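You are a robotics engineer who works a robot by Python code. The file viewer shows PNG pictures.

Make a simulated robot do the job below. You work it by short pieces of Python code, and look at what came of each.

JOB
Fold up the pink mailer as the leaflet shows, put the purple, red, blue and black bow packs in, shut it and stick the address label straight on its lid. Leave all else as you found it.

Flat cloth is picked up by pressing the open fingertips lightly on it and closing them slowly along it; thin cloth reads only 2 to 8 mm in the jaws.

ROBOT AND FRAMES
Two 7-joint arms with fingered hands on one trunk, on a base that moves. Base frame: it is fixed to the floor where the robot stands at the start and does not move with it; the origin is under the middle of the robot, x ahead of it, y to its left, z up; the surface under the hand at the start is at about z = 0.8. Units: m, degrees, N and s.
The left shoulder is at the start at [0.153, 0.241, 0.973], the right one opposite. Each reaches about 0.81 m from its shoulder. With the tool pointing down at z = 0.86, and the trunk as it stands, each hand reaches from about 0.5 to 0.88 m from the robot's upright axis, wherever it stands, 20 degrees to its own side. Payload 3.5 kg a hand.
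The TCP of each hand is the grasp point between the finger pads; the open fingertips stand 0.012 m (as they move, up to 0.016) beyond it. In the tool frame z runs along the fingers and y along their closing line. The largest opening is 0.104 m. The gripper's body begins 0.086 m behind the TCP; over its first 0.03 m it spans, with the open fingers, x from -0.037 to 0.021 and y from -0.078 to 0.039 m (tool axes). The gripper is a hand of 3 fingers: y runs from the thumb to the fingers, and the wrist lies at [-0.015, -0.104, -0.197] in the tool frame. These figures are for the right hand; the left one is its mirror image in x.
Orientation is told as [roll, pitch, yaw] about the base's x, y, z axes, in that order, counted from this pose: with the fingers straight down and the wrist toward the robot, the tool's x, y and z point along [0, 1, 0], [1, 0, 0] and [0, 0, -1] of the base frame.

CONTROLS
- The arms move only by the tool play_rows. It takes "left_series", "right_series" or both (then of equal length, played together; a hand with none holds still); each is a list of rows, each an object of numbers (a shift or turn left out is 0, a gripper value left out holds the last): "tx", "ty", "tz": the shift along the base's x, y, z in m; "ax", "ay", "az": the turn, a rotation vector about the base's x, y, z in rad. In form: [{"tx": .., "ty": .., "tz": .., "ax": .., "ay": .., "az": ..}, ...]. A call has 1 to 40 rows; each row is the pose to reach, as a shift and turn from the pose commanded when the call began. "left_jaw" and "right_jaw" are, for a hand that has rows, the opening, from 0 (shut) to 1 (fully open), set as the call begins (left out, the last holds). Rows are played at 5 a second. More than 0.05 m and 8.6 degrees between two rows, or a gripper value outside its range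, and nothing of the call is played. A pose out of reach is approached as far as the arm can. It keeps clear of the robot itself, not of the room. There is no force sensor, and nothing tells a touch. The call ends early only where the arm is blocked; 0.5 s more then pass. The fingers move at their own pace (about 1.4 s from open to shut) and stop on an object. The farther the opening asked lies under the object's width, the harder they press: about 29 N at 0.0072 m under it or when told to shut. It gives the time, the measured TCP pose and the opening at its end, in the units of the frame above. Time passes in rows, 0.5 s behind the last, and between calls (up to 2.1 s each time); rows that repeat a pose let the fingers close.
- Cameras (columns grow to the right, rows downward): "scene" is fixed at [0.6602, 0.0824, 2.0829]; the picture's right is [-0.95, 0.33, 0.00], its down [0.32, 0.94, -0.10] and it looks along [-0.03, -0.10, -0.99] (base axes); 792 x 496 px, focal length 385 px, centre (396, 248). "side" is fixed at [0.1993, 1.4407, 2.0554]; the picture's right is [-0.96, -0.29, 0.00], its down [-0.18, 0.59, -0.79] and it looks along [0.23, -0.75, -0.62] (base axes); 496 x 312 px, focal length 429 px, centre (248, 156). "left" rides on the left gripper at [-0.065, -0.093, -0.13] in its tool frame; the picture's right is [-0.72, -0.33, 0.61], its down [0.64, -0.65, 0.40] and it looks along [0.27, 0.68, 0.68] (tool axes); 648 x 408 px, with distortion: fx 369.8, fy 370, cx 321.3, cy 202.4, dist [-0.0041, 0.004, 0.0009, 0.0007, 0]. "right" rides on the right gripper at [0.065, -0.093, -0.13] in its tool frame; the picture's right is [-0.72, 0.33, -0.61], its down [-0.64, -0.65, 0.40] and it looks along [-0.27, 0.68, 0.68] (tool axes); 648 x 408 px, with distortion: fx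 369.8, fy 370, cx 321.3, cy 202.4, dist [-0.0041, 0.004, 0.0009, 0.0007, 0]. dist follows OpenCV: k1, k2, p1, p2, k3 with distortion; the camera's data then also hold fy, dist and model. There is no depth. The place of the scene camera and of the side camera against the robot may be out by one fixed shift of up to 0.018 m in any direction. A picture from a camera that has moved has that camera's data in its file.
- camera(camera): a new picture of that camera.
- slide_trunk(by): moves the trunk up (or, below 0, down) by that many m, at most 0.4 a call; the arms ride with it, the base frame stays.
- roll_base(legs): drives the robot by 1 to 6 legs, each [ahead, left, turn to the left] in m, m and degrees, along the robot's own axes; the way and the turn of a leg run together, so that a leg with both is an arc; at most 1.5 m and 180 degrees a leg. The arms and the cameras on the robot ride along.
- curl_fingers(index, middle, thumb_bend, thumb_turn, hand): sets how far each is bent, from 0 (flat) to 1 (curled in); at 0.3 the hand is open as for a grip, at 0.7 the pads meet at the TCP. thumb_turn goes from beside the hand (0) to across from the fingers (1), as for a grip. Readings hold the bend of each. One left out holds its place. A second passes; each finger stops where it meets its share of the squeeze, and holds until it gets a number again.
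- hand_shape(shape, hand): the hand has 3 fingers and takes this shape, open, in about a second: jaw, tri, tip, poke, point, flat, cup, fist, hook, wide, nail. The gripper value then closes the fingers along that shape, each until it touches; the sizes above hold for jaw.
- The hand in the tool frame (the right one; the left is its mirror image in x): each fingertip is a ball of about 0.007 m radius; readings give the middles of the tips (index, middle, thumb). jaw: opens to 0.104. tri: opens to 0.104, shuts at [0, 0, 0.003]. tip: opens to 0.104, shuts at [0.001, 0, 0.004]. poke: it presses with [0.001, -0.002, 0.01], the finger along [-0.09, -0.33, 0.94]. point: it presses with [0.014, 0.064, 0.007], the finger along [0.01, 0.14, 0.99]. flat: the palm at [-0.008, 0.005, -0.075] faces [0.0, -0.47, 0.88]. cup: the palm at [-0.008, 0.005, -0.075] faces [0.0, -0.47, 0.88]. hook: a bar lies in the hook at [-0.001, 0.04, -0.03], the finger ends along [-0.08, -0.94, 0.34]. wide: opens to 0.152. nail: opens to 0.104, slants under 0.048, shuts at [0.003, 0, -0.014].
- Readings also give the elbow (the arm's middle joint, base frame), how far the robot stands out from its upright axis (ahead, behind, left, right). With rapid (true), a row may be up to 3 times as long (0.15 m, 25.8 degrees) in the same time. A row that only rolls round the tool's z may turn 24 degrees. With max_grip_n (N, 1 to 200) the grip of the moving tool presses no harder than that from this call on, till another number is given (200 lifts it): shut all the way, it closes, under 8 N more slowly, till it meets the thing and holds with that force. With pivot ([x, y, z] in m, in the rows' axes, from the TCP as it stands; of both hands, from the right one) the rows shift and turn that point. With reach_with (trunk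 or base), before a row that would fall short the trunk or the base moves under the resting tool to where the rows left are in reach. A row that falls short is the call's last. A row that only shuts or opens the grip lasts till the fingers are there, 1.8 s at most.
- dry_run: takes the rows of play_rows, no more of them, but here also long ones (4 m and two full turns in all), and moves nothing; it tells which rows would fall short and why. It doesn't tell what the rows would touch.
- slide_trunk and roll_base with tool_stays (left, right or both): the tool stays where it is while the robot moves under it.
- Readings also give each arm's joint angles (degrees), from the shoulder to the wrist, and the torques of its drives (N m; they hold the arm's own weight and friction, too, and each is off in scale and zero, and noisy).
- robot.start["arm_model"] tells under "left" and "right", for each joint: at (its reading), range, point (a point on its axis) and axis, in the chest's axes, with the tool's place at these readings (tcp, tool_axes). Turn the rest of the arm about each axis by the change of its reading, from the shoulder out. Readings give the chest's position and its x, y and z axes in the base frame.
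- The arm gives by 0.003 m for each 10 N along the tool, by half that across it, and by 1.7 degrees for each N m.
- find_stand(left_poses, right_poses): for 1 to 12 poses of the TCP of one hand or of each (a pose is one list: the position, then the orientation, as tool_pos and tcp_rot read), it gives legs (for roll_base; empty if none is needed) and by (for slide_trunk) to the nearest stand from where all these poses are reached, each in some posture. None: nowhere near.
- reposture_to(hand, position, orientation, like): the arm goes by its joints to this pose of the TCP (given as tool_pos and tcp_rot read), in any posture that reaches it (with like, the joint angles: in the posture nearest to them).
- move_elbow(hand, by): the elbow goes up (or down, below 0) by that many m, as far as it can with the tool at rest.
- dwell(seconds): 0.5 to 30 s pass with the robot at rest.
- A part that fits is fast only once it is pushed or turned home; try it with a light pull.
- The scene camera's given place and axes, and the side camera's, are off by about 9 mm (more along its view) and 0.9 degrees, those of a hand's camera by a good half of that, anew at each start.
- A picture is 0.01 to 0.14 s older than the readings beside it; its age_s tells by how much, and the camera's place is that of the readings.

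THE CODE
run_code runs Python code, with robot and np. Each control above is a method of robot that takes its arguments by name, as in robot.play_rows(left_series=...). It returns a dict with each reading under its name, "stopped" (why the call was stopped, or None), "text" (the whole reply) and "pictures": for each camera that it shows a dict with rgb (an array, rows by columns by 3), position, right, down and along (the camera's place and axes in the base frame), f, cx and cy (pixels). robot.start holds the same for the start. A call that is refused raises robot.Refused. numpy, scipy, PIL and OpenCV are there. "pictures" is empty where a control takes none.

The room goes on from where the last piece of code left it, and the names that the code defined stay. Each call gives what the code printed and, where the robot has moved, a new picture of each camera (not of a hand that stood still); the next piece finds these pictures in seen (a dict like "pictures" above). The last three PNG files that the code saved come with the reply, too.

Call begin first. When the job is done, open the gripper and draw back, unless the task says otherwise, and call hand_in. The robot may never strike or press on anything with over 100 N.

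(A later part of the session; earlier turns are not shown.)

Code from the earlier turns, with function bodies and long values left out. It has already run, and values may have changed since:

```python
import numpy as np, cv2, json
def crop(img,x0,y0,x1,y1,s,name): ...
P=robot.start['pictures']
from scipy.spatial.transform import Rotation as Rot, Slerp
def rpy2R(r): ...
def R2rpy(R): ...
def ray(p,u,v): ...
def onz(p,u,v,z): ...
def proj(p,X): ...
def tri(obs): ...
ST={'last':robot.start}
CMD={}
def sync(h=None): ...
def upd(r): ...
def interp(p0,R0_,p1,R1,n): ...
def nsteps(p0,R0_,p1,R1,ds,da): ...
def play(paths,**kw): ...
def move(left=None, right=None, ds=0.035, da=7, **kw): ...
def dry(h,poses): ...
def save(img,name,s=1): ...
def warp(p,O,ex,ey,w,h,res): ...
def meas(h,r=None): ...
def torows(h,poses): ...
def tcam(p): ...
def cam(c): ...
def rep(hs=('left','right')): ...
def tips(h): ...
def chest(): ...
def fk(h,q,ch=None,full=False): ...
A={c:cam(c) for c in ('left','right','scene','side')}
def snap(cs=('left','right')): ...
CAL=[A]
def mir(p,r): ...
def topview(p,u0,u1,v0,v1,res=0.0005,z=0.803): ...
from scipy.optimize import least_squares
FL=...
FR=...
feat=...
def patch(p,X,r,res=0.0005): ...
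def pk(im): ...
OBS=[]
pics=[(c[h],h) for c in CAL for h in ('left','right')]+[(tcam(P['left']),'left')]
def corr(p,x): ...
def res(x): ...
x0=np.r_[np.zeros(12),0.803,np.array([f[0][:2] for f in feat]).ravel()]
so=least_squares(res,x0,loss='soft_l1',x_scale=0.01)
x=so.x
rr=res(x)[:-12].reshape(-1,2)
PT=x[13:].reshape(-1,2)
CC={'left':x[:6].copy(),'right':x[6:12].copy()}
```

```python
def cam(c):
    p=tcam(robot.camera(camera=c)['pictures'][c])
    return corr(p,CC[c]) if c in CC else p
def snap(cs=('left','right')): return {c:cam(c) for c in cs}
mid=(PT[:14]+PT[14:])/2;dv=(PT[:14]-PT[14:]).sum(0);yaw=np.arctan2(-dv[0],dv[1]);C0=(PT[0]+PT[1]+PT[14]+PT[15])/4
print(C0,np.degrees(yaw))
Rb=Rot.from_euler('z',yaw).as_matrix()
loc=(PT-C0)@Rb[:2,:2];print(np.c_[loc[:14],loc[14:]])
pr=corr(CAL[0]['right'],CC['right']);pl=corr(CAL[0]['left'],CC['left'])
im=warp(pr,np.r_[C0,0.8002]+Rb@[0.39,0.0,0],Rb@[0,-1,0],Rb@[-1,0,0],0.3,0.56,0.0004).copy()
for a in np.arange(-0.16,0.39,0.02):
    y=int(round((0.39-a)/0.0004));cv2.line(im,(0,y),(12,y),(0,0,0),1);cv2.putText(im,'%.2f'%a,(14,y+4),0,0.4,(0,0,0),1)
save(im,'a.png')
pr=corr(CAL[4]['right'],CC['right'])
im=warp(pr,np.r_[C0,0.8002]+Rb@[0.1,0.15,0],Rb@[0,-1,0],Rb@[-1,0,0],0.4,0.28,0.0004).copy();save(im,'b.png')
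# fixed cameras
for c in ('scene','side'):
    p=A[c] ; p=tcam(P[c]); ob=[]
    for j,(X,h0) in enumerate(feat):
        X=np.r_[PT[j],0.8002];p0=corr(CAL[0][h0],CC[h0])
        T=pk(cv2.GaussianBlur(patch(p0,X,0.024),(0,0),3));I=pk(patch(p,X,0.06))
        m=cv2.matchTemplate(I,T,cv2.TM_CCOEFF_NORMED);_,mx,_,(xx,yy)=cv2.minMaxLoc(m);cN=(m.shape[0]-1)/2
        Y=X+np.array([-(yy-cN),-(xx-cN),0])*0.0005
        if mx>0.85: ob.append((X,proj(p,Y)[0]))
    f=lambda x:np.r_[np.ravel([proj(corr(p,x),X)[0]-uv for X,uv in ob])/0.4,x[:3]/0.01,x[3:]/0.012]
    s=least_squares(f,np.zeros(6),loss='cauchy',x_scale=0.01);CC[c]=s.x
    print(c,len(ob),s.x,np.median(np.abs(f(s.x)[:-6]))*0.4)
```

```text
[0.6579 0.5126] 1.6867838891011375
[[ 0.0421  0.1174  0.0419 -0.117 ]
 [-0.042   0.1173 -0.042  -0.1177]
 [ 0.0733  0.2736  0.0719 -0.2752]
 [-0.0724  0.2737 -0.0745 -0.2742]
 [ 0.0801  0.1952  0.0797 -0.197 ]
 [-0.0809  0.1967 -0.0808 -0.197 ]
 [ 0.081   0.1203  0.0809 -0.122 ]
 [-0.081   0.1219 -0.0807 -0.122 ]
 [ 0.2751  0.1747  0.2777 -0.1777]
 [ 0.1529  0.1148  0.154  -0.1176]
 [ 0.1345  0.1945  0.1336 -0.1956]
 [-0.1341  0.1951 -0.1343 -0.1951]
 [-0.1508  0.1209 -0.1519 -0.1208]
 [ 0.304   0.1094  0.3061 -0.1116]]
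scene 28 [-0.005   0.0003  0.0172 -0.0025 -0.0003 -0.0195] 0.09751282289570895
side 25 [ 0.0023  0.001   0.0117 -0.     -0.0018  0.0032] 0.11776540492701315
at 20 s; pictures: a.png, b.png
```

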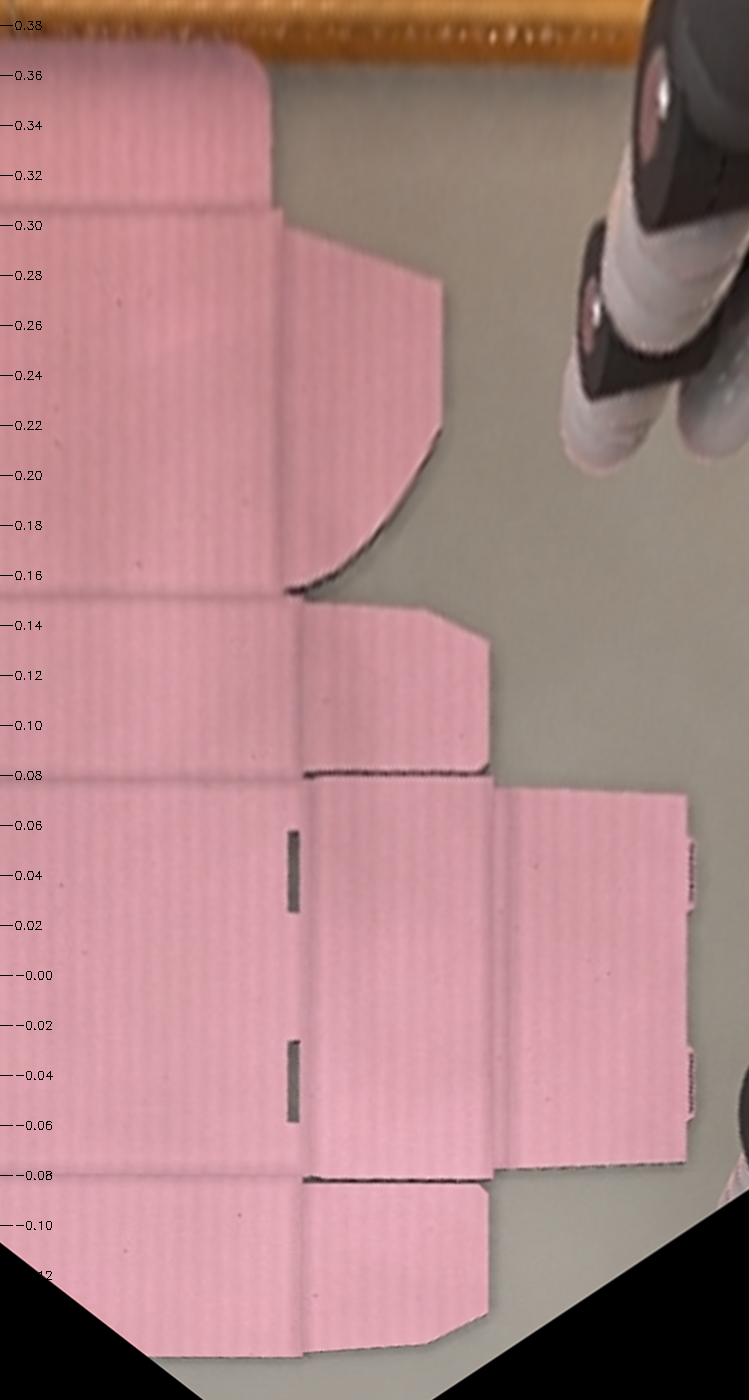

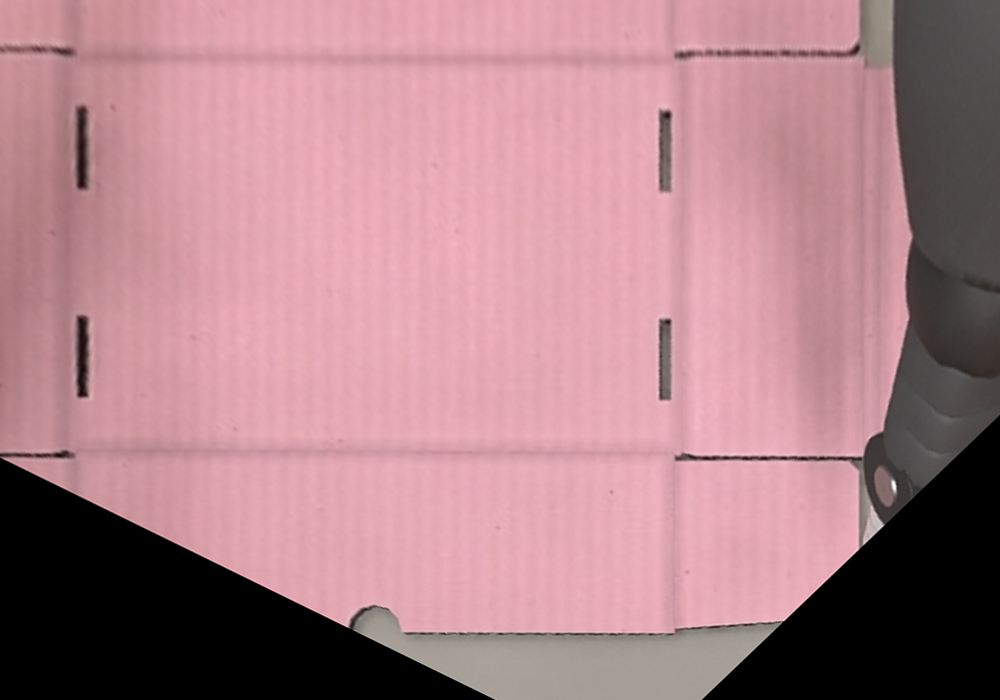

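```python
def hand_spheres(h,p,R,tp=None):
    s=1 if h=='right' else -1
    tp=np.array(ST['last'][h+'_fingertips']) if tp is None else tp
    L=[]
    def seg(a,b,r0,r1,n):
        for t in np.linspace(0,1,n): L.append(np.r_[np.array(a)*(1-t)+np.array(b)*t,r0*(1-t)+r1*t])
    seg([-0.015*s,-0.104,-0.197],[-0.012*s,-0.06,-0.14],0.045,0.038,3)
    seg([-0.008*s,-0.04,-0.115],[-0.003*s,0.022,-0.085],0.03,0.024,4)
    seg([0.065*s,-0.093,-0.13],[0.065*s,-0.093,-0.13],0.026,0.026,1)
    seg([0.01*s,0.035,-0.07],tp[0],0.011,0.007,6);seg([-0.014*s,0.035,-0.07],tp[1],0.011,0.007,6)
    seg([0.0,-0.05,-0.085],tp[2],0.018,0.007,6)
    L=np.array(L);L[:,:3]=p+L[:,:3]@R.T;return L
def hh(pl,pr):
    a=hand_spheres('left',*pl);b=hand_spheres('right',*pr)
    return (np.linalg.norm(a[:,None,:3]-b[None,:,:3],axis=2)-a[:,None,3]-b[None,:,3]).min()
class Stop(Exception): pass
def play(paths,minclear=0.008,soft=False,**kw):
    n=max(len(v) for v in paths.values())
    paths={h:list(v)+[v[-1]]*(n-len(v)) for h,v in paths.items()}
    c=[hh(paths['left'][i] if 'left' in paths else CMD['left'],paths['right'][i] if 'right' in paths else CMD['right']) for i in range(n)]
    if min(c)<minclear and min(c)<hh(CMD['left'],CMD['right'])-0.001: raise Stop('hands too close %.3f at row %d of %d'%(min(c),np.argmin(c),n))
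    for i in range(0,n,40):
        args={h+'_series':torows(h,v[i:i+40]) for h,v in paths.items()}
        r=upd(robot.play_rows(**args,**kw))
        if r.get('stopped'):
            for h in paths: sync(h)
            if soft: return r
            rep();raise Stop(r['stopped'])
        for h,v in paths.items(): CMD[h]=v[i:i+40][-1]
        for h in paths:
            e=np.linalg.norm(meas(h)[0]-CMD[h][0])
            if e>0.012: print('LARGE ERR',h,e,[l for l in r['text'].split('\n') if 'short' in l or 'reach' in l])
    return r
def shape(h,s): return upd(robot.hand_shape(shape=s,hand=h))
def curl(h,**k): return upd(robot.curl_fingers(hand=h,**k))
def jaw(h,v,n=1,**kw): return play({h:[CMD[h]]*n},**{h+'_jaw':v},**kw)
sync()
move(right=([0.60,0.40,0.92],rpy2R([0,0,0])),left=([0.66,0.62,0.92],rpy2R([0,-40,-75])))
rep()
ims=[]
for s,j in [('jaw',None),('nail',None),('nail',0.3),('poke',None),('point',None),('flat',None),('hook',None),('wide',None),('tip',0.1)]:
    r=shape('right',s)
    if j is not None: r=jaw('right',j)
    print(s,j,r['right_bend'],r['right_fingertips'],r['right_finger_gap'])
    p=cam('left');pp,RR=meas('right')
    ims.append(warp(p,pp+np.array([-0.12,0,0.16]),[1,0,0],[0,0,-1],0.25,0.2,0.0005))
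save(np.vstack([np.hstack(ims[i:i+3]) for i in (0,3,6)]),'a.png')
```

```text
left pos [0.6567 0.6206 0.92  ] rpy [ -1.1 -39.7 -73.1] gap 0.1039 err [-0.0033  0.0006  0.    ] aerr [0.1 0.9 1.2] 
   q [74.1, 14.0, -48.9, 22.0, 129.2, -70.2, -95.3] elb [0.3449 0.812  1.0734] bend [0.3, 0.3, 0.3, 0.97]
right pos [0.602  0.4013 0.9191] rpy [-0.1  0.1  0. ] gap 0.1036 err [ 0.002   0.0013 -0.0009] aerr [-0.1  0.1  0. ] 
   q [74.5, 27.6, -67.6, 92.4, 37.4, -81.5, 58.7] elb [0.3343 0.1612 1.0755] bend [0.3, 0.3, 0.3, 0.97]
jaw None [0.3, 0.3, 0.3, 0.97] [[0.0061, 0.0584, 0.002], [-0.0111, 0.0594, 0.0041], [-0.0003, -0.0593, 0.0021]] 0.1036
nail None [0.31, 0.92, 0.3, 0.97] [[0.0008, 0.0572, 0.0024], [-0.0084, -0.0038, -0.0449], [-0.0003, -0.0593, 0.0021]] 0.0976
nail 0.3 [0.7, 0.93, 0.5, 1.0] [[0.003, 0.0224, -0.0138], [-0.009, -0.0041, -0.0469], [0.002, -0.0233, -0.0152]] 0.0298
poke None [0.67, 0.91, 1.0, 0.92] [[0.0022, 0.0063, 0.0048], [-0.01, -0.0034, -0.045], [0.0117, 0.0021, -0.0393]] 0.0004
point None [0.27, 0.98, 0.96, 0.62] [[0.0139, 0.0645, -0.0004], [-0.0103, -0.0068, -0.0556], [0.0191, 0.0329, -0.0265]] 0.0004
flat None [0.02, 0.07, 0.33, 0.33] [[0.0117, 0.0938, -0.0229], [-0.0111, 0.0977, -0.0107], [0.04, 0.0567, -0.0458]] 0.0959
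hook None [0.56, 0.49, 0.33, 0.11] [[0.0084, 0.0344, -0.0152], [-0.0093, 0.0407, -0.008], [0.0467, 0.0495, -0.0423]] 0.0403
wide None [0.15, 0.18, 0.02, 0.8] [[0.0063, 0.0825, -0.0143], [-0.0111, 0.0794, -0.0115], [0.0084, -0.0767, -0.0088]] 0.127
tip 0.1 [0.68, 0.93, 0.66, 1.0] [[0.0018, 0.009, 0.004], [-0.0086, -0.0042, -0.047], [-0.0005, -0.0107, 0.0023]] 0.0101
at 37 s; pictures: scene, right, left, side, a.png
```

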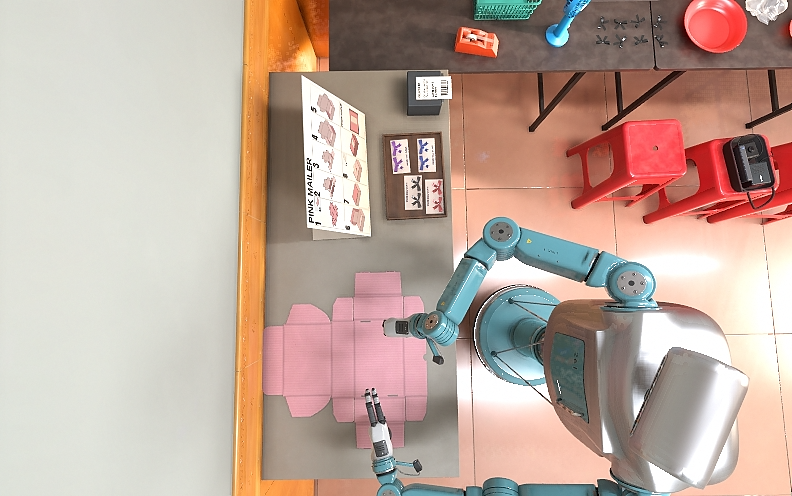

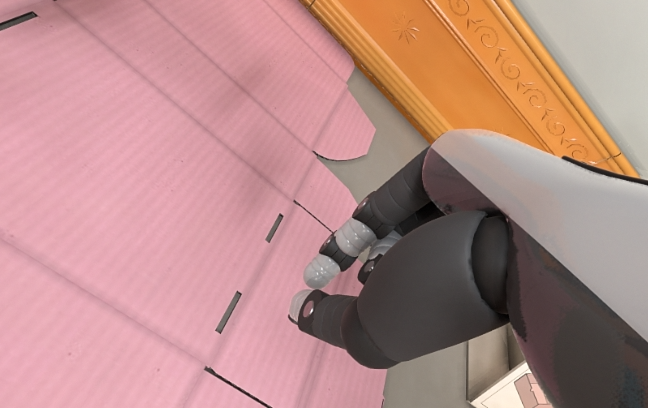

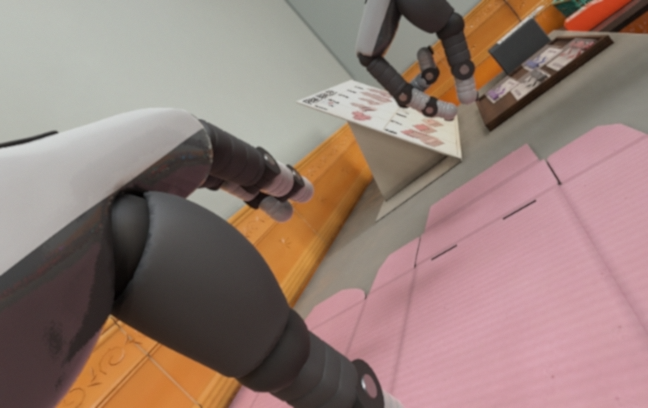

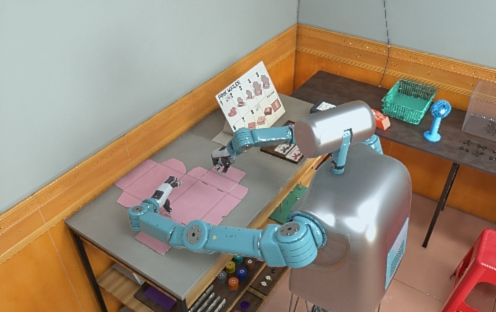

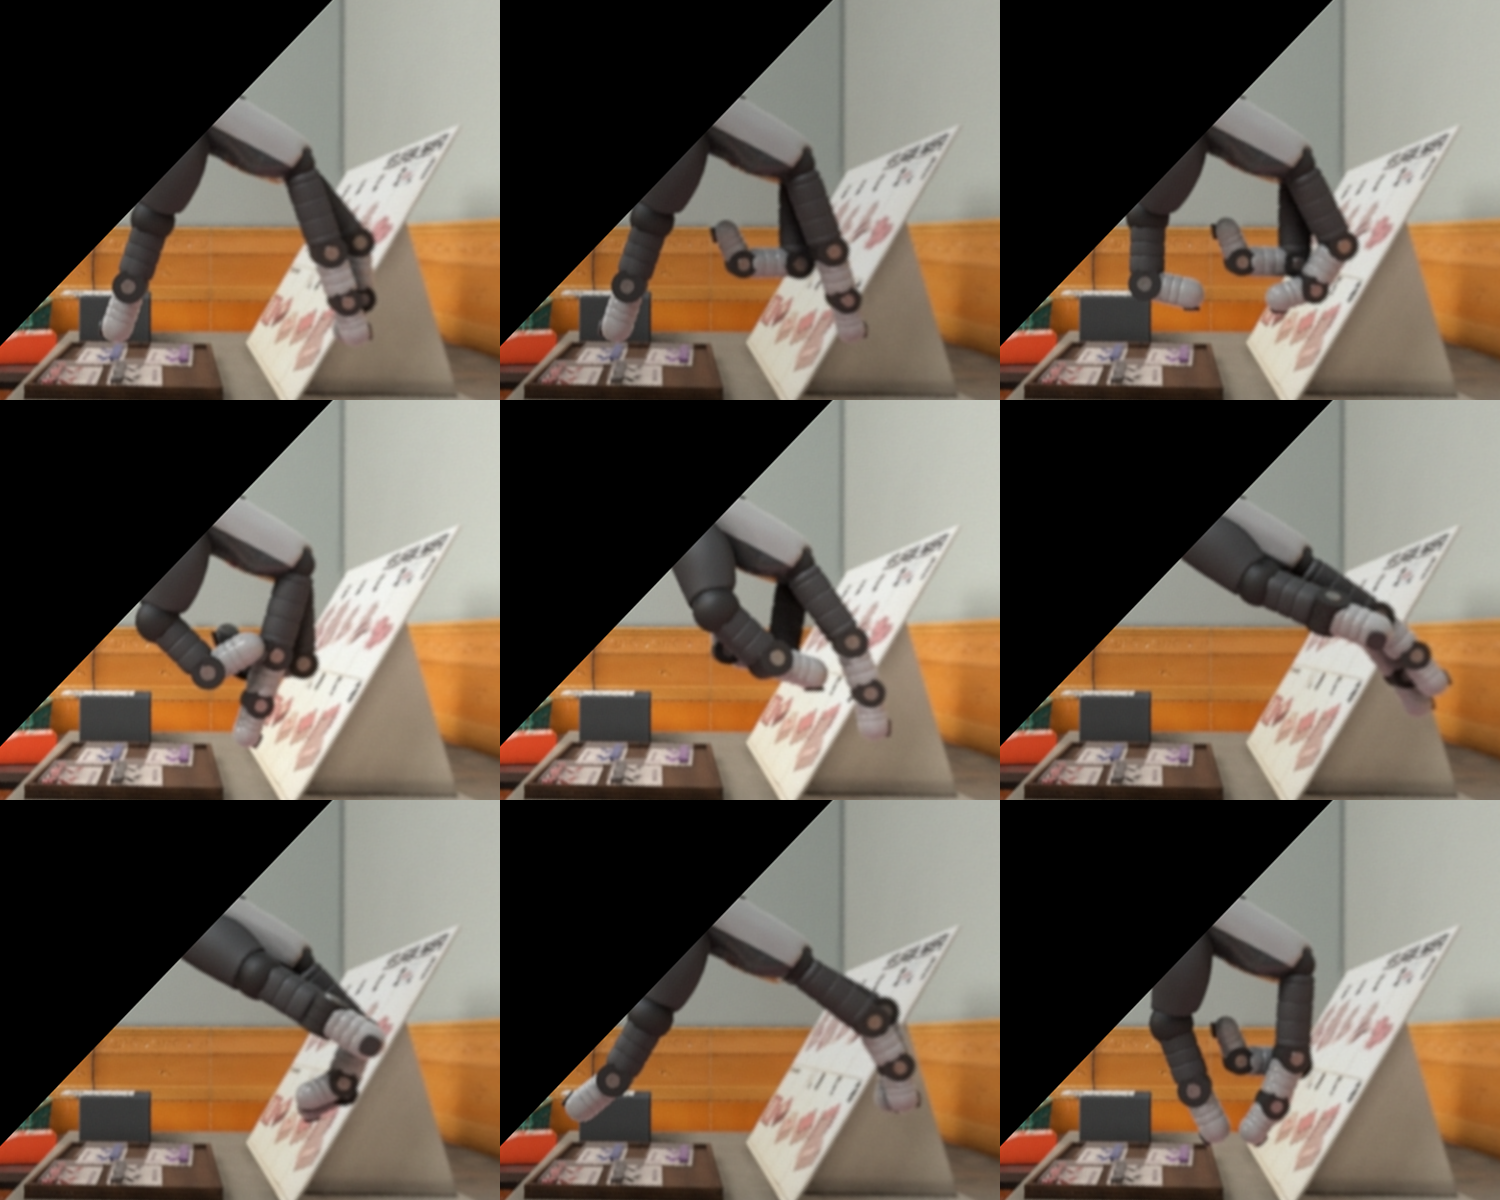

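```python
shape('right','nail')
move(right=([0.585,0.47,0.86],rpy2R([0,0,0])))
ims=[]
for j in (0.45,0.3,0.1):
    r=jaw('right',j);print(j,r['right_bend'],r['right_fingertips'],r['right_finger_gap'])
    p=cam('left');pp,RR=meas('right')
    ims.append(warp(p,pp+np.array([-0.07,0,0.07]),[1,0,0],[0,0,-1],0.14,0.09,0.00025))
    p=cam('right')
    ims.append(warp(p,pp+np.array([-0.07,0,0.07]),[1,0,0],[0,0,-1],0.14,0.09,0.00025))
save(np.vstack([np.hstack(ims[i:i+2]) for i in (0,2,4)]),'a.png')
rep()
```

```text
0.45 [0.64, 0.94, 0.4, 1.0] [[0.0013, 0.0272, -0.014], [-0.0092, -0.0038, -0.048], [0.0012, -0.0273, -0.0137]] 0.042
0.3 [0.71, 0.93, 0.5, 1.0] [[0.0018, 0.0206, -0.0137], [-0.0092, -0.0038, -0.048], [0.0007, -0.0228, -0.0149]] 0.0294
0.1 [0.74, 0.93, 0.5, 1.0] [[0.003, 0.0116, -0.0124], [-0.009, -0.0038, -0.0467], [0.0018, -0.0131, -0.0149]] 0.0099
left pos [0.6568 0.6214 0.921 ] rpy [ -0.9 -39.6 -73.1] gap 0.1039 err [-0.0032  0.0014  0.001 ] aerr [0.2 0.8 1.3] 
   q [74.6, 13.5, -48.9, 20.7, 129.2, -70.6, -95.8] elb [0.3425 0.8119 1.075 ] bend [0.3, 0.3, 0.3, 0.97]
right pos [0.5859 0.4709 0.8604] rpy [-0.1  0.1  0. ] gap 0.0099 err [0.0009 0.0009 0.0004] aerr [-0.1  0.1  0. ] 
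   q [70.4, 17.4, -73.3, 86.2, 29.2, -79.3, 66.1] elb [0.3375 0.2164 1.0487] bend [0.74, 0.93, 0.5, 1.0]
at 43 s; pictures: scene, right, side, a.png
```

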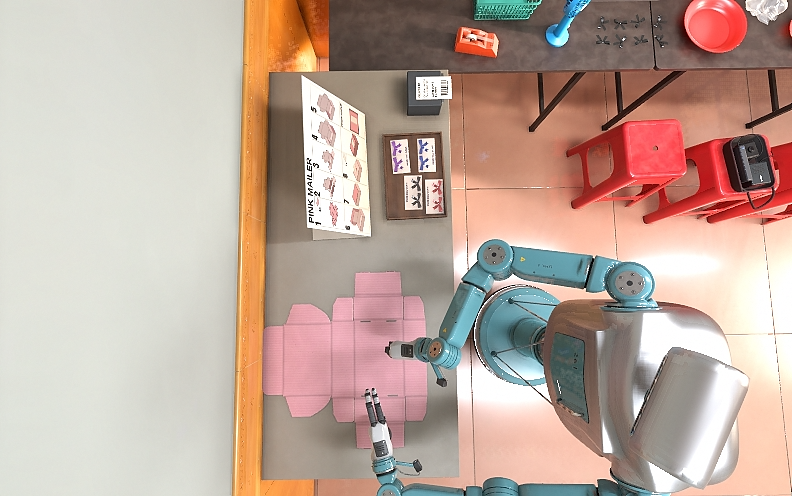

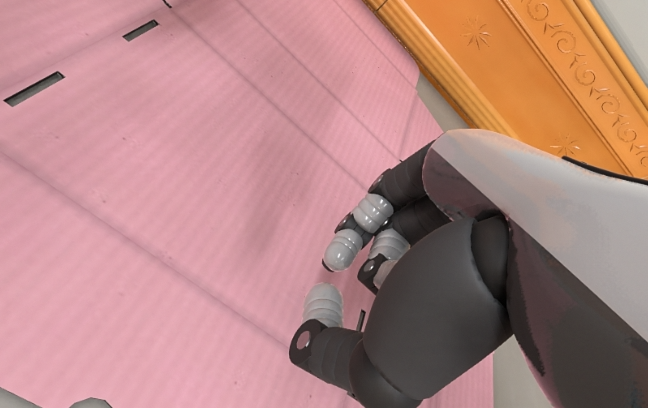

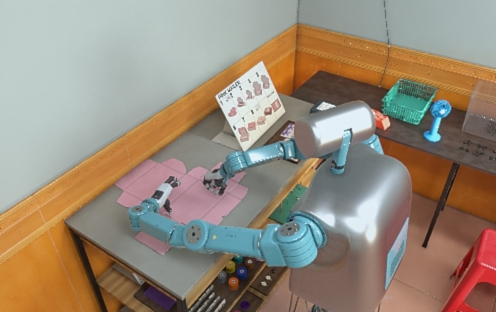

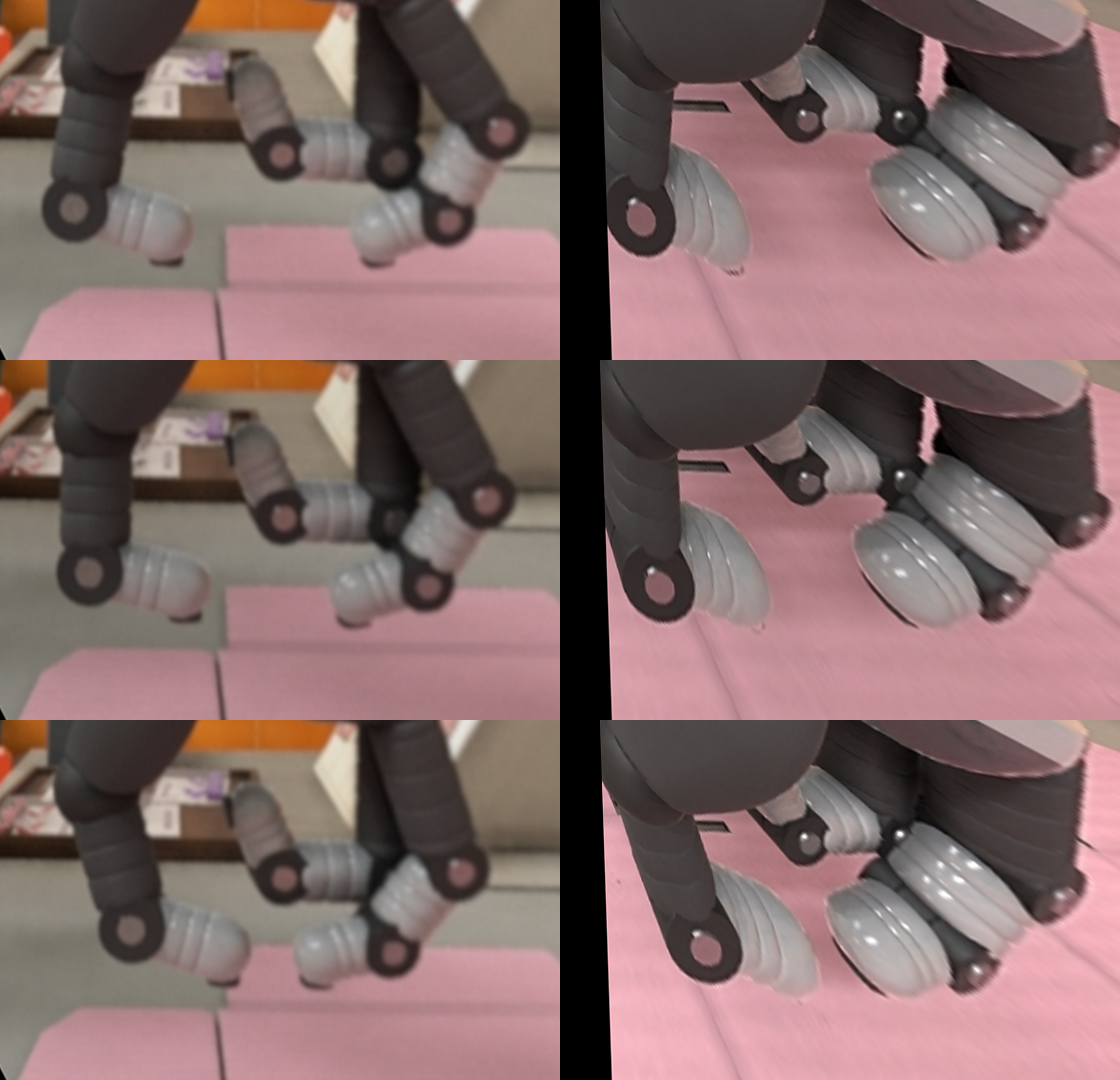

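```python
BOX=dict(c=np.array([0.6579,0.5126,0.7995]),yaw=1.69)
def Bm(): return Rot.from_euler('z',BOX['yaw'],degrees=True).as_matrix()
def B(a,b,z=0): return BOX['c']+Bm()@np.array([a,b,z],float)
def Binv(p): return (np.array(p)-BOX['c'])@Bm()
def BR_(r): return Bm()@rpy2R(r)
PAN={'floor':(None,None,None,[(-.0795,-.1245),(-.0795,.1245),(.0795,.1245),(.0795,-.1245)]),
 'F':('floor',(-.0795,0),(0,1),[(-.0795,-.1205),(-.152,-.1205),(-.152,.1205),(-.0795,.1205)]),
 'K':('floor',(.0795,0),(0,-1),[(.0795,-.1205),(.1515,-.1205),(.1515,.1205),(.0795,.1205)]),
 'lid':('K',(.1515,0),(0,-1),[(.1515,-.1125),(.306,-.1125),(.306,.1125),(.1515,.1125)]),
 'tuck':('lid',(.306,0),(0,-1),[(.306,-.108),(.358,-.108),(.369,-.103),(.374,-.092),(.374,.092),(.369,.103),(.358,.108),(.306,.108)])}
for n,s in (('L',1),('R',-1)):
    m=lambda L:[(a,b*s) for a,b in L]
    PAN['eF'+n]=('F',(0,.1205*s),(s,0),m([(-.083,.1205),(-.083,.195),(-.134,.195),(-.147,.170),(-.150,.1205)]))
    PAN['eK'+n]=('K',(0,.1205*s),(s,0),m([(.083,.1205),(.083,.195),(.134,.195),(.147,.170),(.150,.1205)]))
    PAN['S'+n]=('floor',(0,.1245*s),(s,0),m([(-.080,.1245),(-.080,.197),(.080,.197),(.080,.1245)]))
    PAN['T'+n]=('S'+n,(0,.197*s),(s,0),m([(-.076,.197),(-.076,.204),(.076,.204),(.076,.197)]))
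    PAN['I'+n]=('T'+n,(0,.204*s),(s,0),m([(-.076,.204),(-.073,.2745),(.073,.2745),(.076,.204)]))
    PAN['w'+n]=('lid',(0,.1125*s),(s,0),m([(.154,.1125),(.162,.133),(.185,.156),(.218,.177),(.277,.177),(.300,.1125)]))
ANG={k:0. for k in PAN}
def ptf(k,ang=None):
    ang=ang or ANG
    par,c,ax,_=PAN[k]
    if par is None: return Bm(),BOX['c']
    R,t=ptf(par,ang);c=np.r_[c,0.];Ri=Rot.from_rotvec(np.r_[ax,0.]*np.radians(ang[k])).as_matrix()
    return R@Ri,t+R@(c-Ri@c)
def ppt(k,a,b,n=0,ang=None):
    R,t=ptf(k,ang);return t+R@np.array([a,b,n],float)
def poly(k,ang=None): return np.array([ppt(k,a,b,0,ang) for a,b in PAN[k][3]])
def overlay(p,s=2,ang=None,box=None,col=(0,90,255)):
    im=cv2.resize(p['rgb'],None,fx=s,fy=s,interpolation=cv2.INTER_CUBIC).copy()
    for k in PAN:
        V=poly(k,ang)
        for i in range(len(V)):
            X=V[i]+np.linspace(0,1,9)[:,None]*(V[(i+1)%len(V)]-V[i])
            X=X[(X-p['position'])@p['along']>0.04]
            if len(X)>1:
                uv=(proj(p,X)+0.5)*s-0.5
                uv=uv[(np.abs(uv)<3000*s).all(1)]
                if len(uv)>1: cv2.polylines(im,[np.round(uv*8).astype(np.int32)],False,col,1,cv2.LINE_AA,3)
    if box: im=im[box[1]*s:box[3]*s,box[0]*s:box[2]*s]
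    return im
def tipoff(h,i): return np.array(ST['last'][h+'_fingertips'][i])
def at(h,i,X,R,off=None): return (np.array(X)-R@(tipoff(h,i) if off is None else off),R)
def go(h,pose,fine=True,**kw):
    r=move(**{h:pose},**kw)
    if fine:
        tgt=CMD[h]
        if np.linalg.norm(meas(h)[0]-tgt[0])>0.0015 or Rot.from_matrix(meas(h)[1]@tgt[1].T).magnitude()>0.015:
            sync(h);r=move(**{h:tgt})
    return r
def probe(h,d,n,step=0.001,i=0,thr=0.0015):
    d=np.array(d,float);t0=tips(h)[i];c0=CMD[h][0].copy()
    for k in range(n):
        r=move(**{h:(CMD[h][0]+d*step,None)})
        lag=(CMD[h][0]-c0)@d-(tips(h)[i]-t0)@d
        print(k,'tip',tips(h)[i],'lag %.4f'%lag,'tq',r[h+'_joint torques'])
        if lag>thr: break
move(right=([0.50,0.40,0.90],rpy2R([0,0,0])))
shape('left','poke');print(ST['last']['left_fingertips'])
RL=rpy2R([0,-10,-45])
go('left',[([0.68,0.62,0.90],RL),at('left',0,B(0.04,0.08,0.015),RL)])
rep()
probe('left',[0,0,-1],14)
```

```text
[[-0.0014, 0.0047, 0.0048], [0.0091, -0.0032, -0.0449], [-0.0115, 0.0019, -0.0377]]
left pos [0.6925 0.5985 0.8189] rpy [  0.4 -10.1 -45.1] gap 0.0001 err [-0.0002 -0.0001  0.0005] aerr [ 0.2 -0.3 -0. ] 
   q [76.1, 9.6, -76.8, 32.7, 99.5, -35.2, -40.9] elb [0.3462 0.7813 1.0671] bend [0.71, 0.93, 1.0, 1.0]
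right pos [0.5026 0.3996 0.9006] rpy [-0.2  0.1  0. ] gap 0.0108 err [ 0.0026 -0.0004  0.0006] aerr [-0.2  0.1  0. ] 
   q [67.8, 35.5, -70.4, 116.9, 32.5, -90.7, 71.8] elb [0.3046 0.1226 1.0555] bend [0.74, 0.93, 0.5, 1.0]
0 tip [0.6936 0.5965 0.8139] lag -0.0006 tq [14.04, -1.8, 4.66, 1.07, 0.53, 0.59, 0.05]
1 tip [0.6935 0.5965 0.8139] lag 0.0004 tq [14.11, -1.6, 4.46, 1.07, 0.49, 0.56, 0.07]
2 tip [0.6923 0.5965 0.8122] lag -0.0003 tq [13.84, -1.65, 4.49, 0.85, 0.51, 0.6, 0.01]
3 tip [0.6928 0.5974 0.8109] lag -0.0006 tq [13.92, -1.77, 4.34, 0.97, 0.58, 0.57, 0.01]
4 tip [0.6938 0.5972 0.8115] lag 0.0010 tq [13.78, -1.29, 4.33, 1.57, 0.48, 0.61, -0.02]
5 tip [0.6941 0.5967 0.8099] lag 0.0004 tq [13.82, -1.84, 4.02, 1.09, 0.52, 0.43, 0.05]
6 tip [0.6928 0.5965 0.8102] lag 0.0017 tq [12.93, -1.92, 3.72, 0.83, 0.45, 0.42, -0.02]
at 53 s; pictures: scene, right, left, side
```

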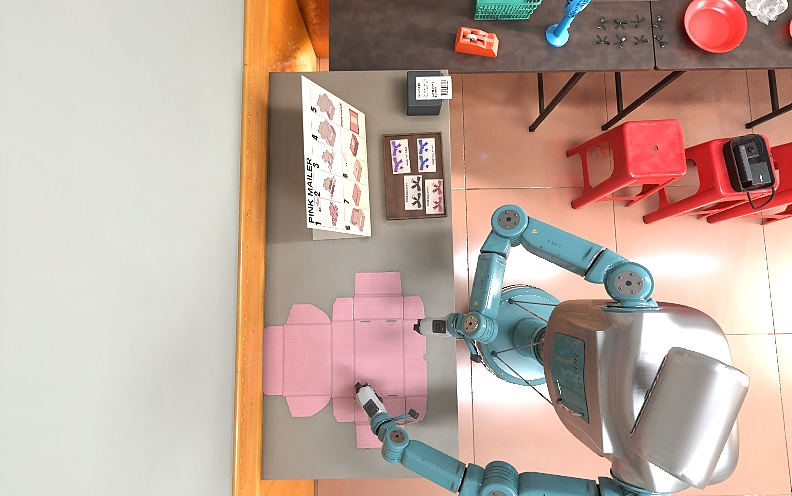

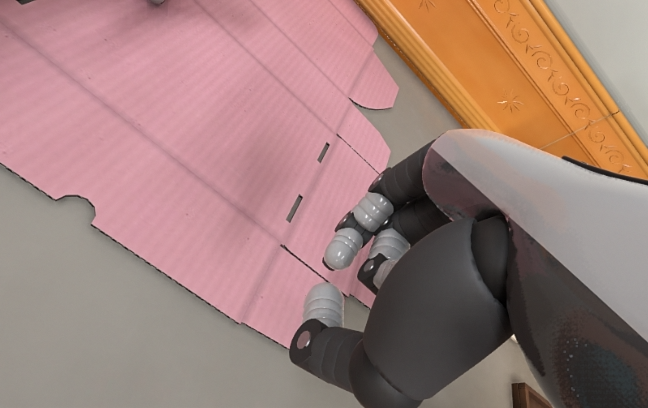

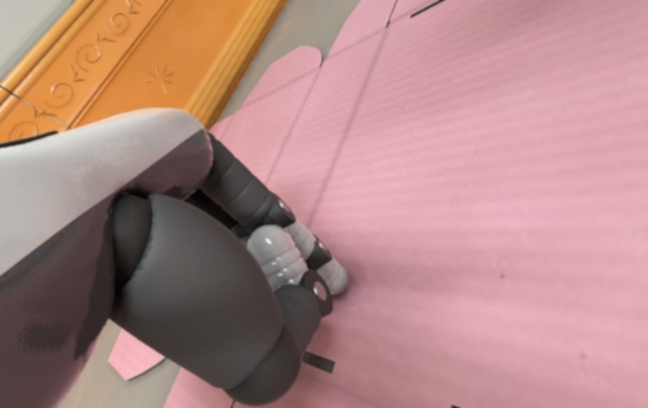

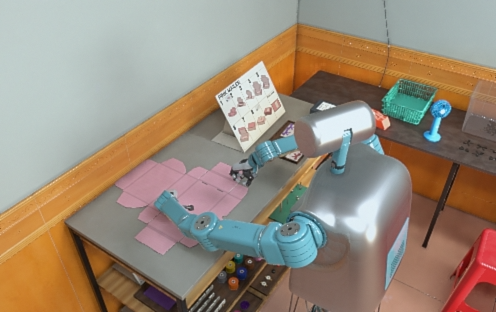

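```python
def jac(h,X=None):
    p,R,pts,axs=fk(h,ST['last'][h+'_joint angles'],full=True)
    X=p if X is None else X
    return np.cross(axs,X-pts).T
def tq(h): return np.array(ST['last'][h+'_joint torques'])
WQ=np.array([1/0.25,1/0.25,1/0.2,1/0.2,1/0.05,1/0.05,1/0.04])
def force(h,t0,X=None):
    J=jac(h,X);return -np.linalg.lstsq(J.T*WQ[:,None],(tq(h)-t0)*WQ,rcond=None)[0]
def probe(h,d,n,step=0.001,i=0,thr=0.0025,fmax=5,vb=True):
    d=np.array(d,float);t0=tips(h)[i];c0=CMD[h][0].copy();q0=tq(h)
    for k in range(n):
        r=move(**{h:(CMD[h][0]+d*step,None)})
        lag=(CMD[h][0]-c0)@d-(tips(h)[i]-t0)@d;F=force(h,q0,tips(h)[i])
        if vb: print(k,'tip',tips(h)[i],'lag %.4f'%lag,'F',F.round(1))
        if lag>thr or -F@d>fmax: break
    return tips(h)[i]
BOX['c'][2]=0.8015
move(left=(CMD['left'][0]+[0,0,-0.0015],None));print(force('left',np.array([13.9,-1.7,4.4,1.0,0.52,0.58,0.02])))
jaw('right',0.3)
r=curl('right',index=0.05,middle=0.05);print(r['right_bend'],r['right_fingertips'])
RR=BR_([0,0,10])
go('right',at('right',2,B(-0.172,-0.05,0.022),RR))
rep();print(tips('right'))
probe('right',[0,0,-1],18,i=2,fmax=3)
```

```text
[ 0.7543 -0.4602  3.5258]
[0.37, 0.73, 0.43, 1.0] [[0.0079, 0.0544, -0.0055], [-0.0102, 0.0155, -0.0165], [0.0013, -0.0224, -0.0158]]
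left pos [0.6941 0.5989 0.8132] rpy [  0.2 -10.1 -45.1] gap 0.0001 err [0.0015 0.0003 0.0033] aerr [ 0.1 -0.2 -0.1] 
   q [75.6, 8.4, -75.5, 30.2, 100.3, -35.4, -43.5] elb [0.3452 0.7791 1.0661] bend [0.71, 0.93, 1.0, 1.0]
right pos [0.5098 0.4606 0.8082] rpy [-0.1 -0.1 11.7] gap 0.1 err [ 0.0001 -0.0003  0.0005] aerr [-0.1 -0.1  0. ] 
   q [62.2, 27.1, -78.1, 102.6, 24.2, -73.9, 65.4] elb [0.3055 0.1647 1.0171] bend [0.05, 0.17, 0.45, 1.0]
[[0.597  0.4888 0.8271]
 [0.5913 0.4661 0.8137]
 [0.487  0.4585 0.8218]]
0 tip [0.4867 0.4586 0.822 ] lag 0.0012 F [-0.1  0.1  0.5]
1 tip [0.4848 0.4581 0.8217] lag 0.0020 F [-0.7 -0.6  1.2]
2 tip [0.4859 0.4587 0.8212] lag 0.0025 F [-0.6 -0.4  1.3]
3 tip [0.4848 0.459  0.8196] lag 0.0019 F [-0.8 -0.5  1.6]
4 tip [0.4857 0.4586 0.8183] lag 0.0015 F [-0.4 -0.7  1. ]
5 tip [0.4865 0.4579 0.8187] lag 0.0030 F [-0.7 -0.6  1.4]
at 61 s; pictures: scene, right, side
```

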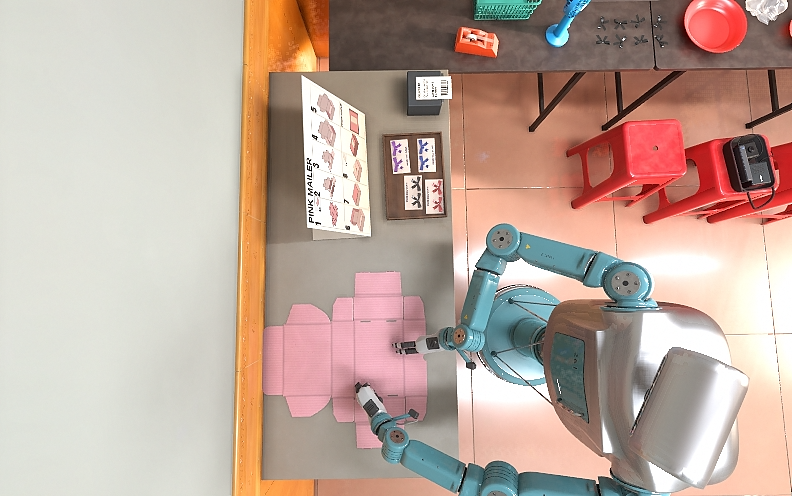

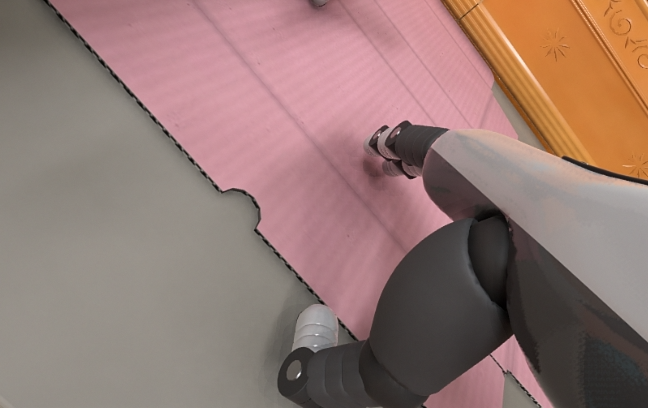

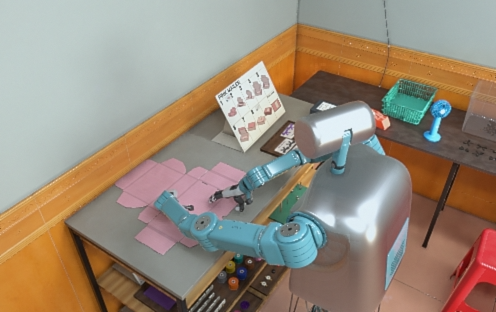

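```python
move(right=(CMD['right'][0]+[0,0,0.015],None))
r=curl('right',index=0.0,middle=0.0);print(r['right_bend'],r['right_fingertips'])
RR=BR_([0,-4,10])
go('right',at('right',2,B(-0.172,-0.05,0.018),RR))
print(tips('right'))
probe('right',[0,0,-1],18,i=2,fmax=3,thr=0.003)
```

```text
[0.01, 0.0, 0.41, 1.0] [[0.0131, 0.0966, -0.0248], [-0.0115, 0.1062, -0.0188], [0.0026, -0.0227, -0.0136]]
[[0.6027 0.4922 0.8397]
 [0.6175 0.4702 0.8343]
 [0.4891 0.4577 0.8202]]
0 tip [0.4886 0.4576 0.8193] lag 0.0001 F [-0.2 -0.2  0.1]
1 tip [0.4884 0.4557 0.8195] lag 0.0013 F [ 0.5  0.4 -1.3]
2 tip [0.489  0.4572 0.8178] lag 0.0006 F [ 0.3  0.6 -1.2]
3 tip [0.4884 0.457  0.8173] lag 0.0011 F [ 0.1  0.3 -0.1]
4 tip [0.489  0.4571 0.8162] lag 0.0010 F [ 0.3  0.3 -0.6]
5 tip [0.4886 0.4566 0.8138] lag -0.0004 F [ 0.1  0.4 -0.2]
6 tip [0.4881 0.4577 0.8117] lag -0.0015 F [ 0.6  0.4 -1.2]
7 tip [0.4882 0.4573 0.8124] lag 0.0002 F [ 0.4 -0.  -0.6]
8 tip [0.4898 0.4566 0.8102] lag -0.0009 F [ 0.6  0.5 -1.2]
9 tip [0.4887 0.4569 0.8101] lag -0.0000 F [ 0.7  0.8 -1.5]
10 tip [0.4886 0.4569 0.8102] lag 0.0011 F [ 0.3  0.3 -0.7]
11 tip [0.4887 0.457  0.8078] lag -0.0003 F [ 0.3  0.2 -0.6]
12 tip [0.4881 0.4567 0.8067] lag -0.0004 F [-0.5 -0.2  0.7]
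13 tip [0.4886 0.4547 0.8079] lag 0.0017 F [0.2 0.3 0.5]
14 tip [0.4884 0.4548 0.8078] lag 0.0026 F [0.7 0.8 0.5]
15 tip [0.4888 0.455  0.8078] lag 0.0036 F [-1.2 -0.2  3.5]
at 73 s; pictures: scene, right, side
```

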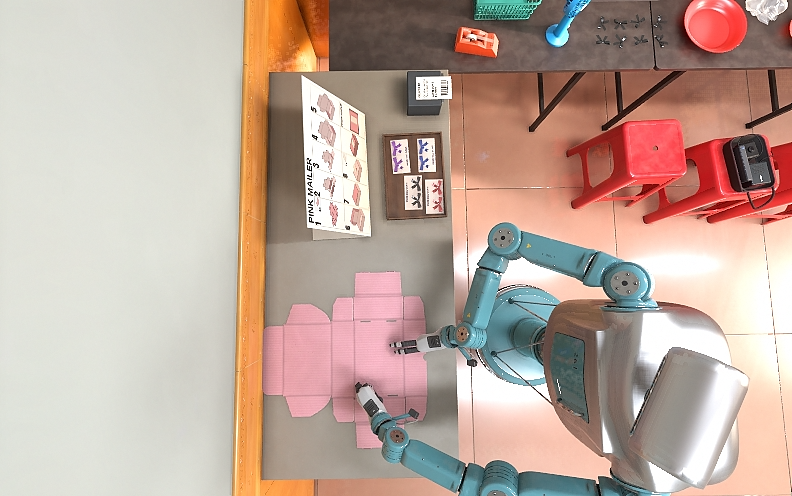

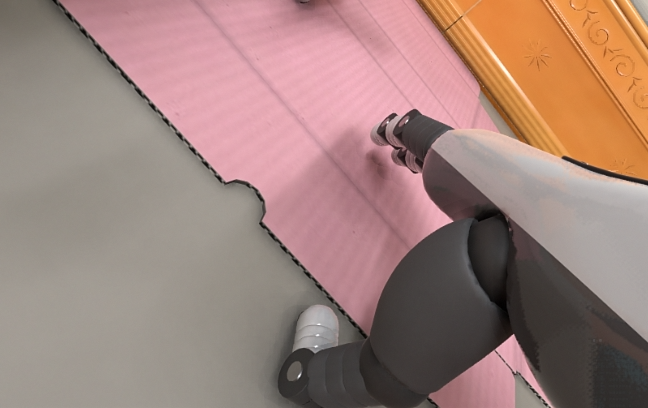

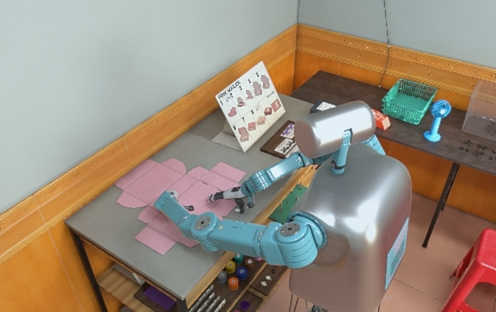

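```python
move(right=(CMD['right'][0]+[0,0,0.001],None))
ims=[];q0=tq('right')
for k in range(6):
    move(right=(CMD['right'][0]+[0.004,0,0],None),ds=0.002)
    print(Binv(tips('right')[2]),force('right',q0).round(1),ST['last']['right_fingertips'][2])
    ims.append(cv2.resize(cam('right')['rgb'][200:408,200:420],None,fx=2,fy=2,interpolation=cv2.INTER_CUBIC))
    if np.linalg.norm(force('right',q0))>9: break
while len(ims)<6: ims.append(ims[-1]*0)
save(np.vstack([np.hstack(ims[:3]),np.hstack(ims[3:])]),'a.png')
```

```text
[-0.1673 -0.0518  0.0061] [-0.4  0.5  0.3] [0.0008, -0.0245, -0.015]
[-0.1648 -0.0521  0.0062] [-1.2  0.3  1.3] [0.0008, -0.0245, -0.015]
[-0.1609 -0.0515  0.0056] [-0.4  0.7 -0.4] [0.0008, -0.0245, -0.015]
[-0.1586 -0.0533  0.007 ] [-1.4  0.8  0.8] [0.001, -0.0255, -0.0147]
[-0.1574 -0.0519  0.0056] [-5.3  0.   3. ] [0.0023, -0.0275, -0.0134]
[-0.1564 -0.0523  0.0072] [-6.5  0.6  2.9] [0.002, -0.0288, -0.0139]
at 78 s; pictures: scene, right, side, a.png
```

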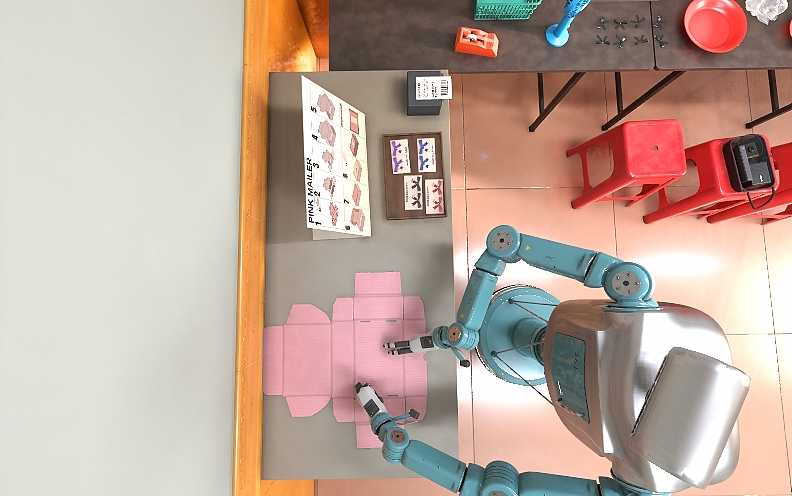

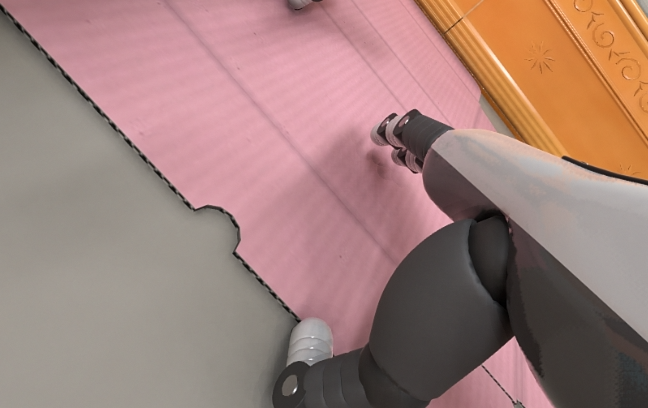

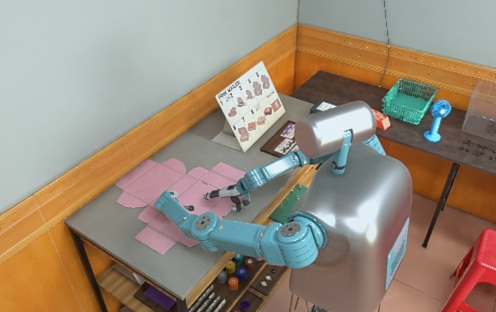

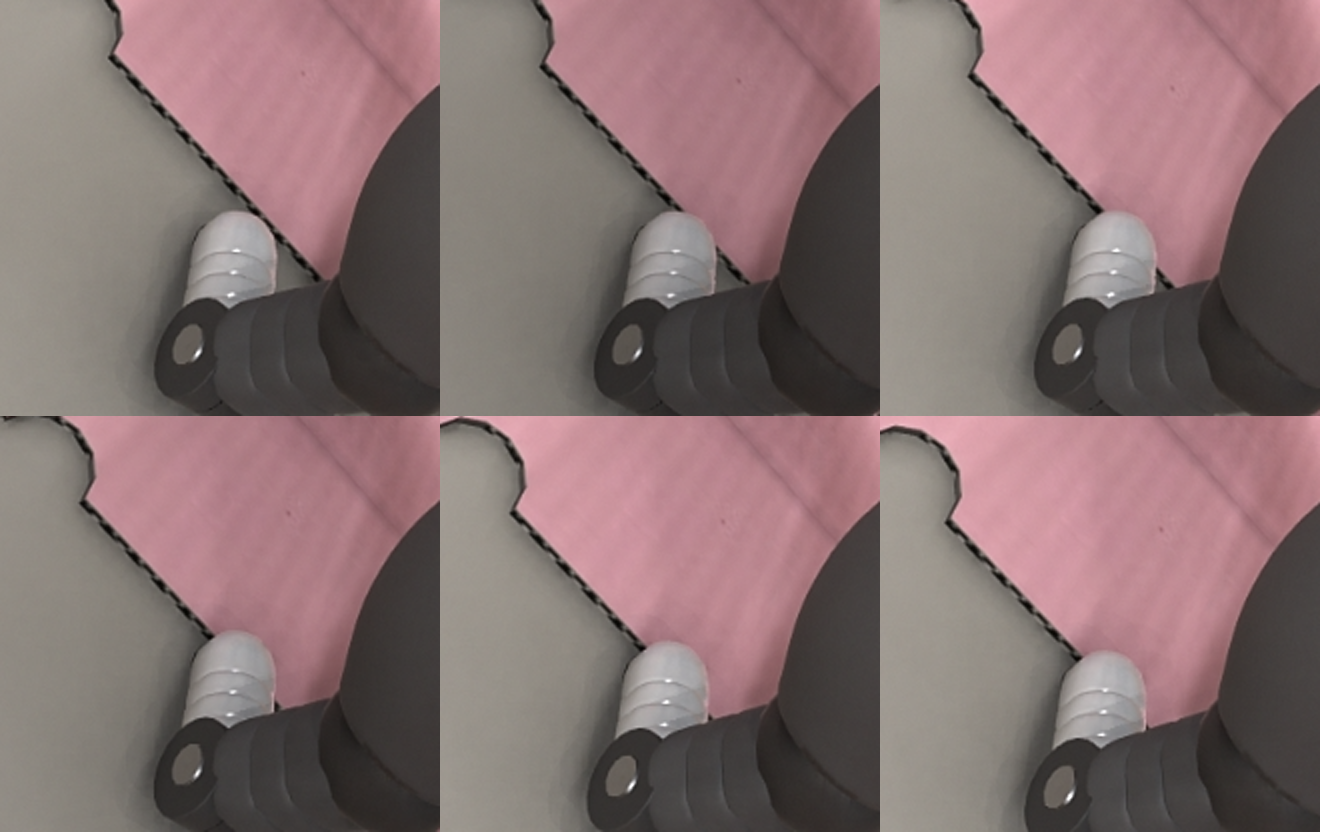

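```python
ims=[]
for k in range(6):
    move(right=(CMD['right'][0]+[0.0003*k,0,0.003],None),ds=0.0015)
    print(Binv(tips('right')[2]),force('right',q0).round(1),ST['last']['right_fingertips'][2])
    ims.append(cv2.resize(cam('right')['rgb'][200:408,200:420],None,fx=2,fy=2,interpolation=cv2.INTER_CUBIC))
save(np.vstack([np.hstack(ims[:3]),np.hstack(ims[3:])]),'a.png')
save(overlay(cam('right')),'b.png')
```

```text
[-0.1564 -0.0529  0.0065] [-4.9  1.2 -2.2] [0.002, -0.0288, -0.0139]
[-0.1563 -0.0533  0.0069] [-2.7  2.  -8. ] [0.0014, -0.0296, -0.0127]
[-0.1551 -0.0541  0.0096] [-3.3  2.  -7. ] [0.0014, -0.0296, -0.0127]
[-0.1576 -0.0534  0.0119] [-3.4  2.3 -7.7] [0.0021, -0.0312, -0.0128]
[-0.1567 -0.0535  0.0149] [-3.6  2.4 -8.3] [0.0021, -0.0312, -0.0128]
[-0.1554 -0.0524  0.0186] [-4.9  1.6 -6.3] [0.0018, -0.0321, -0.0121]
at 84 s; pictures: scene, right, side, a.png, b.png
```

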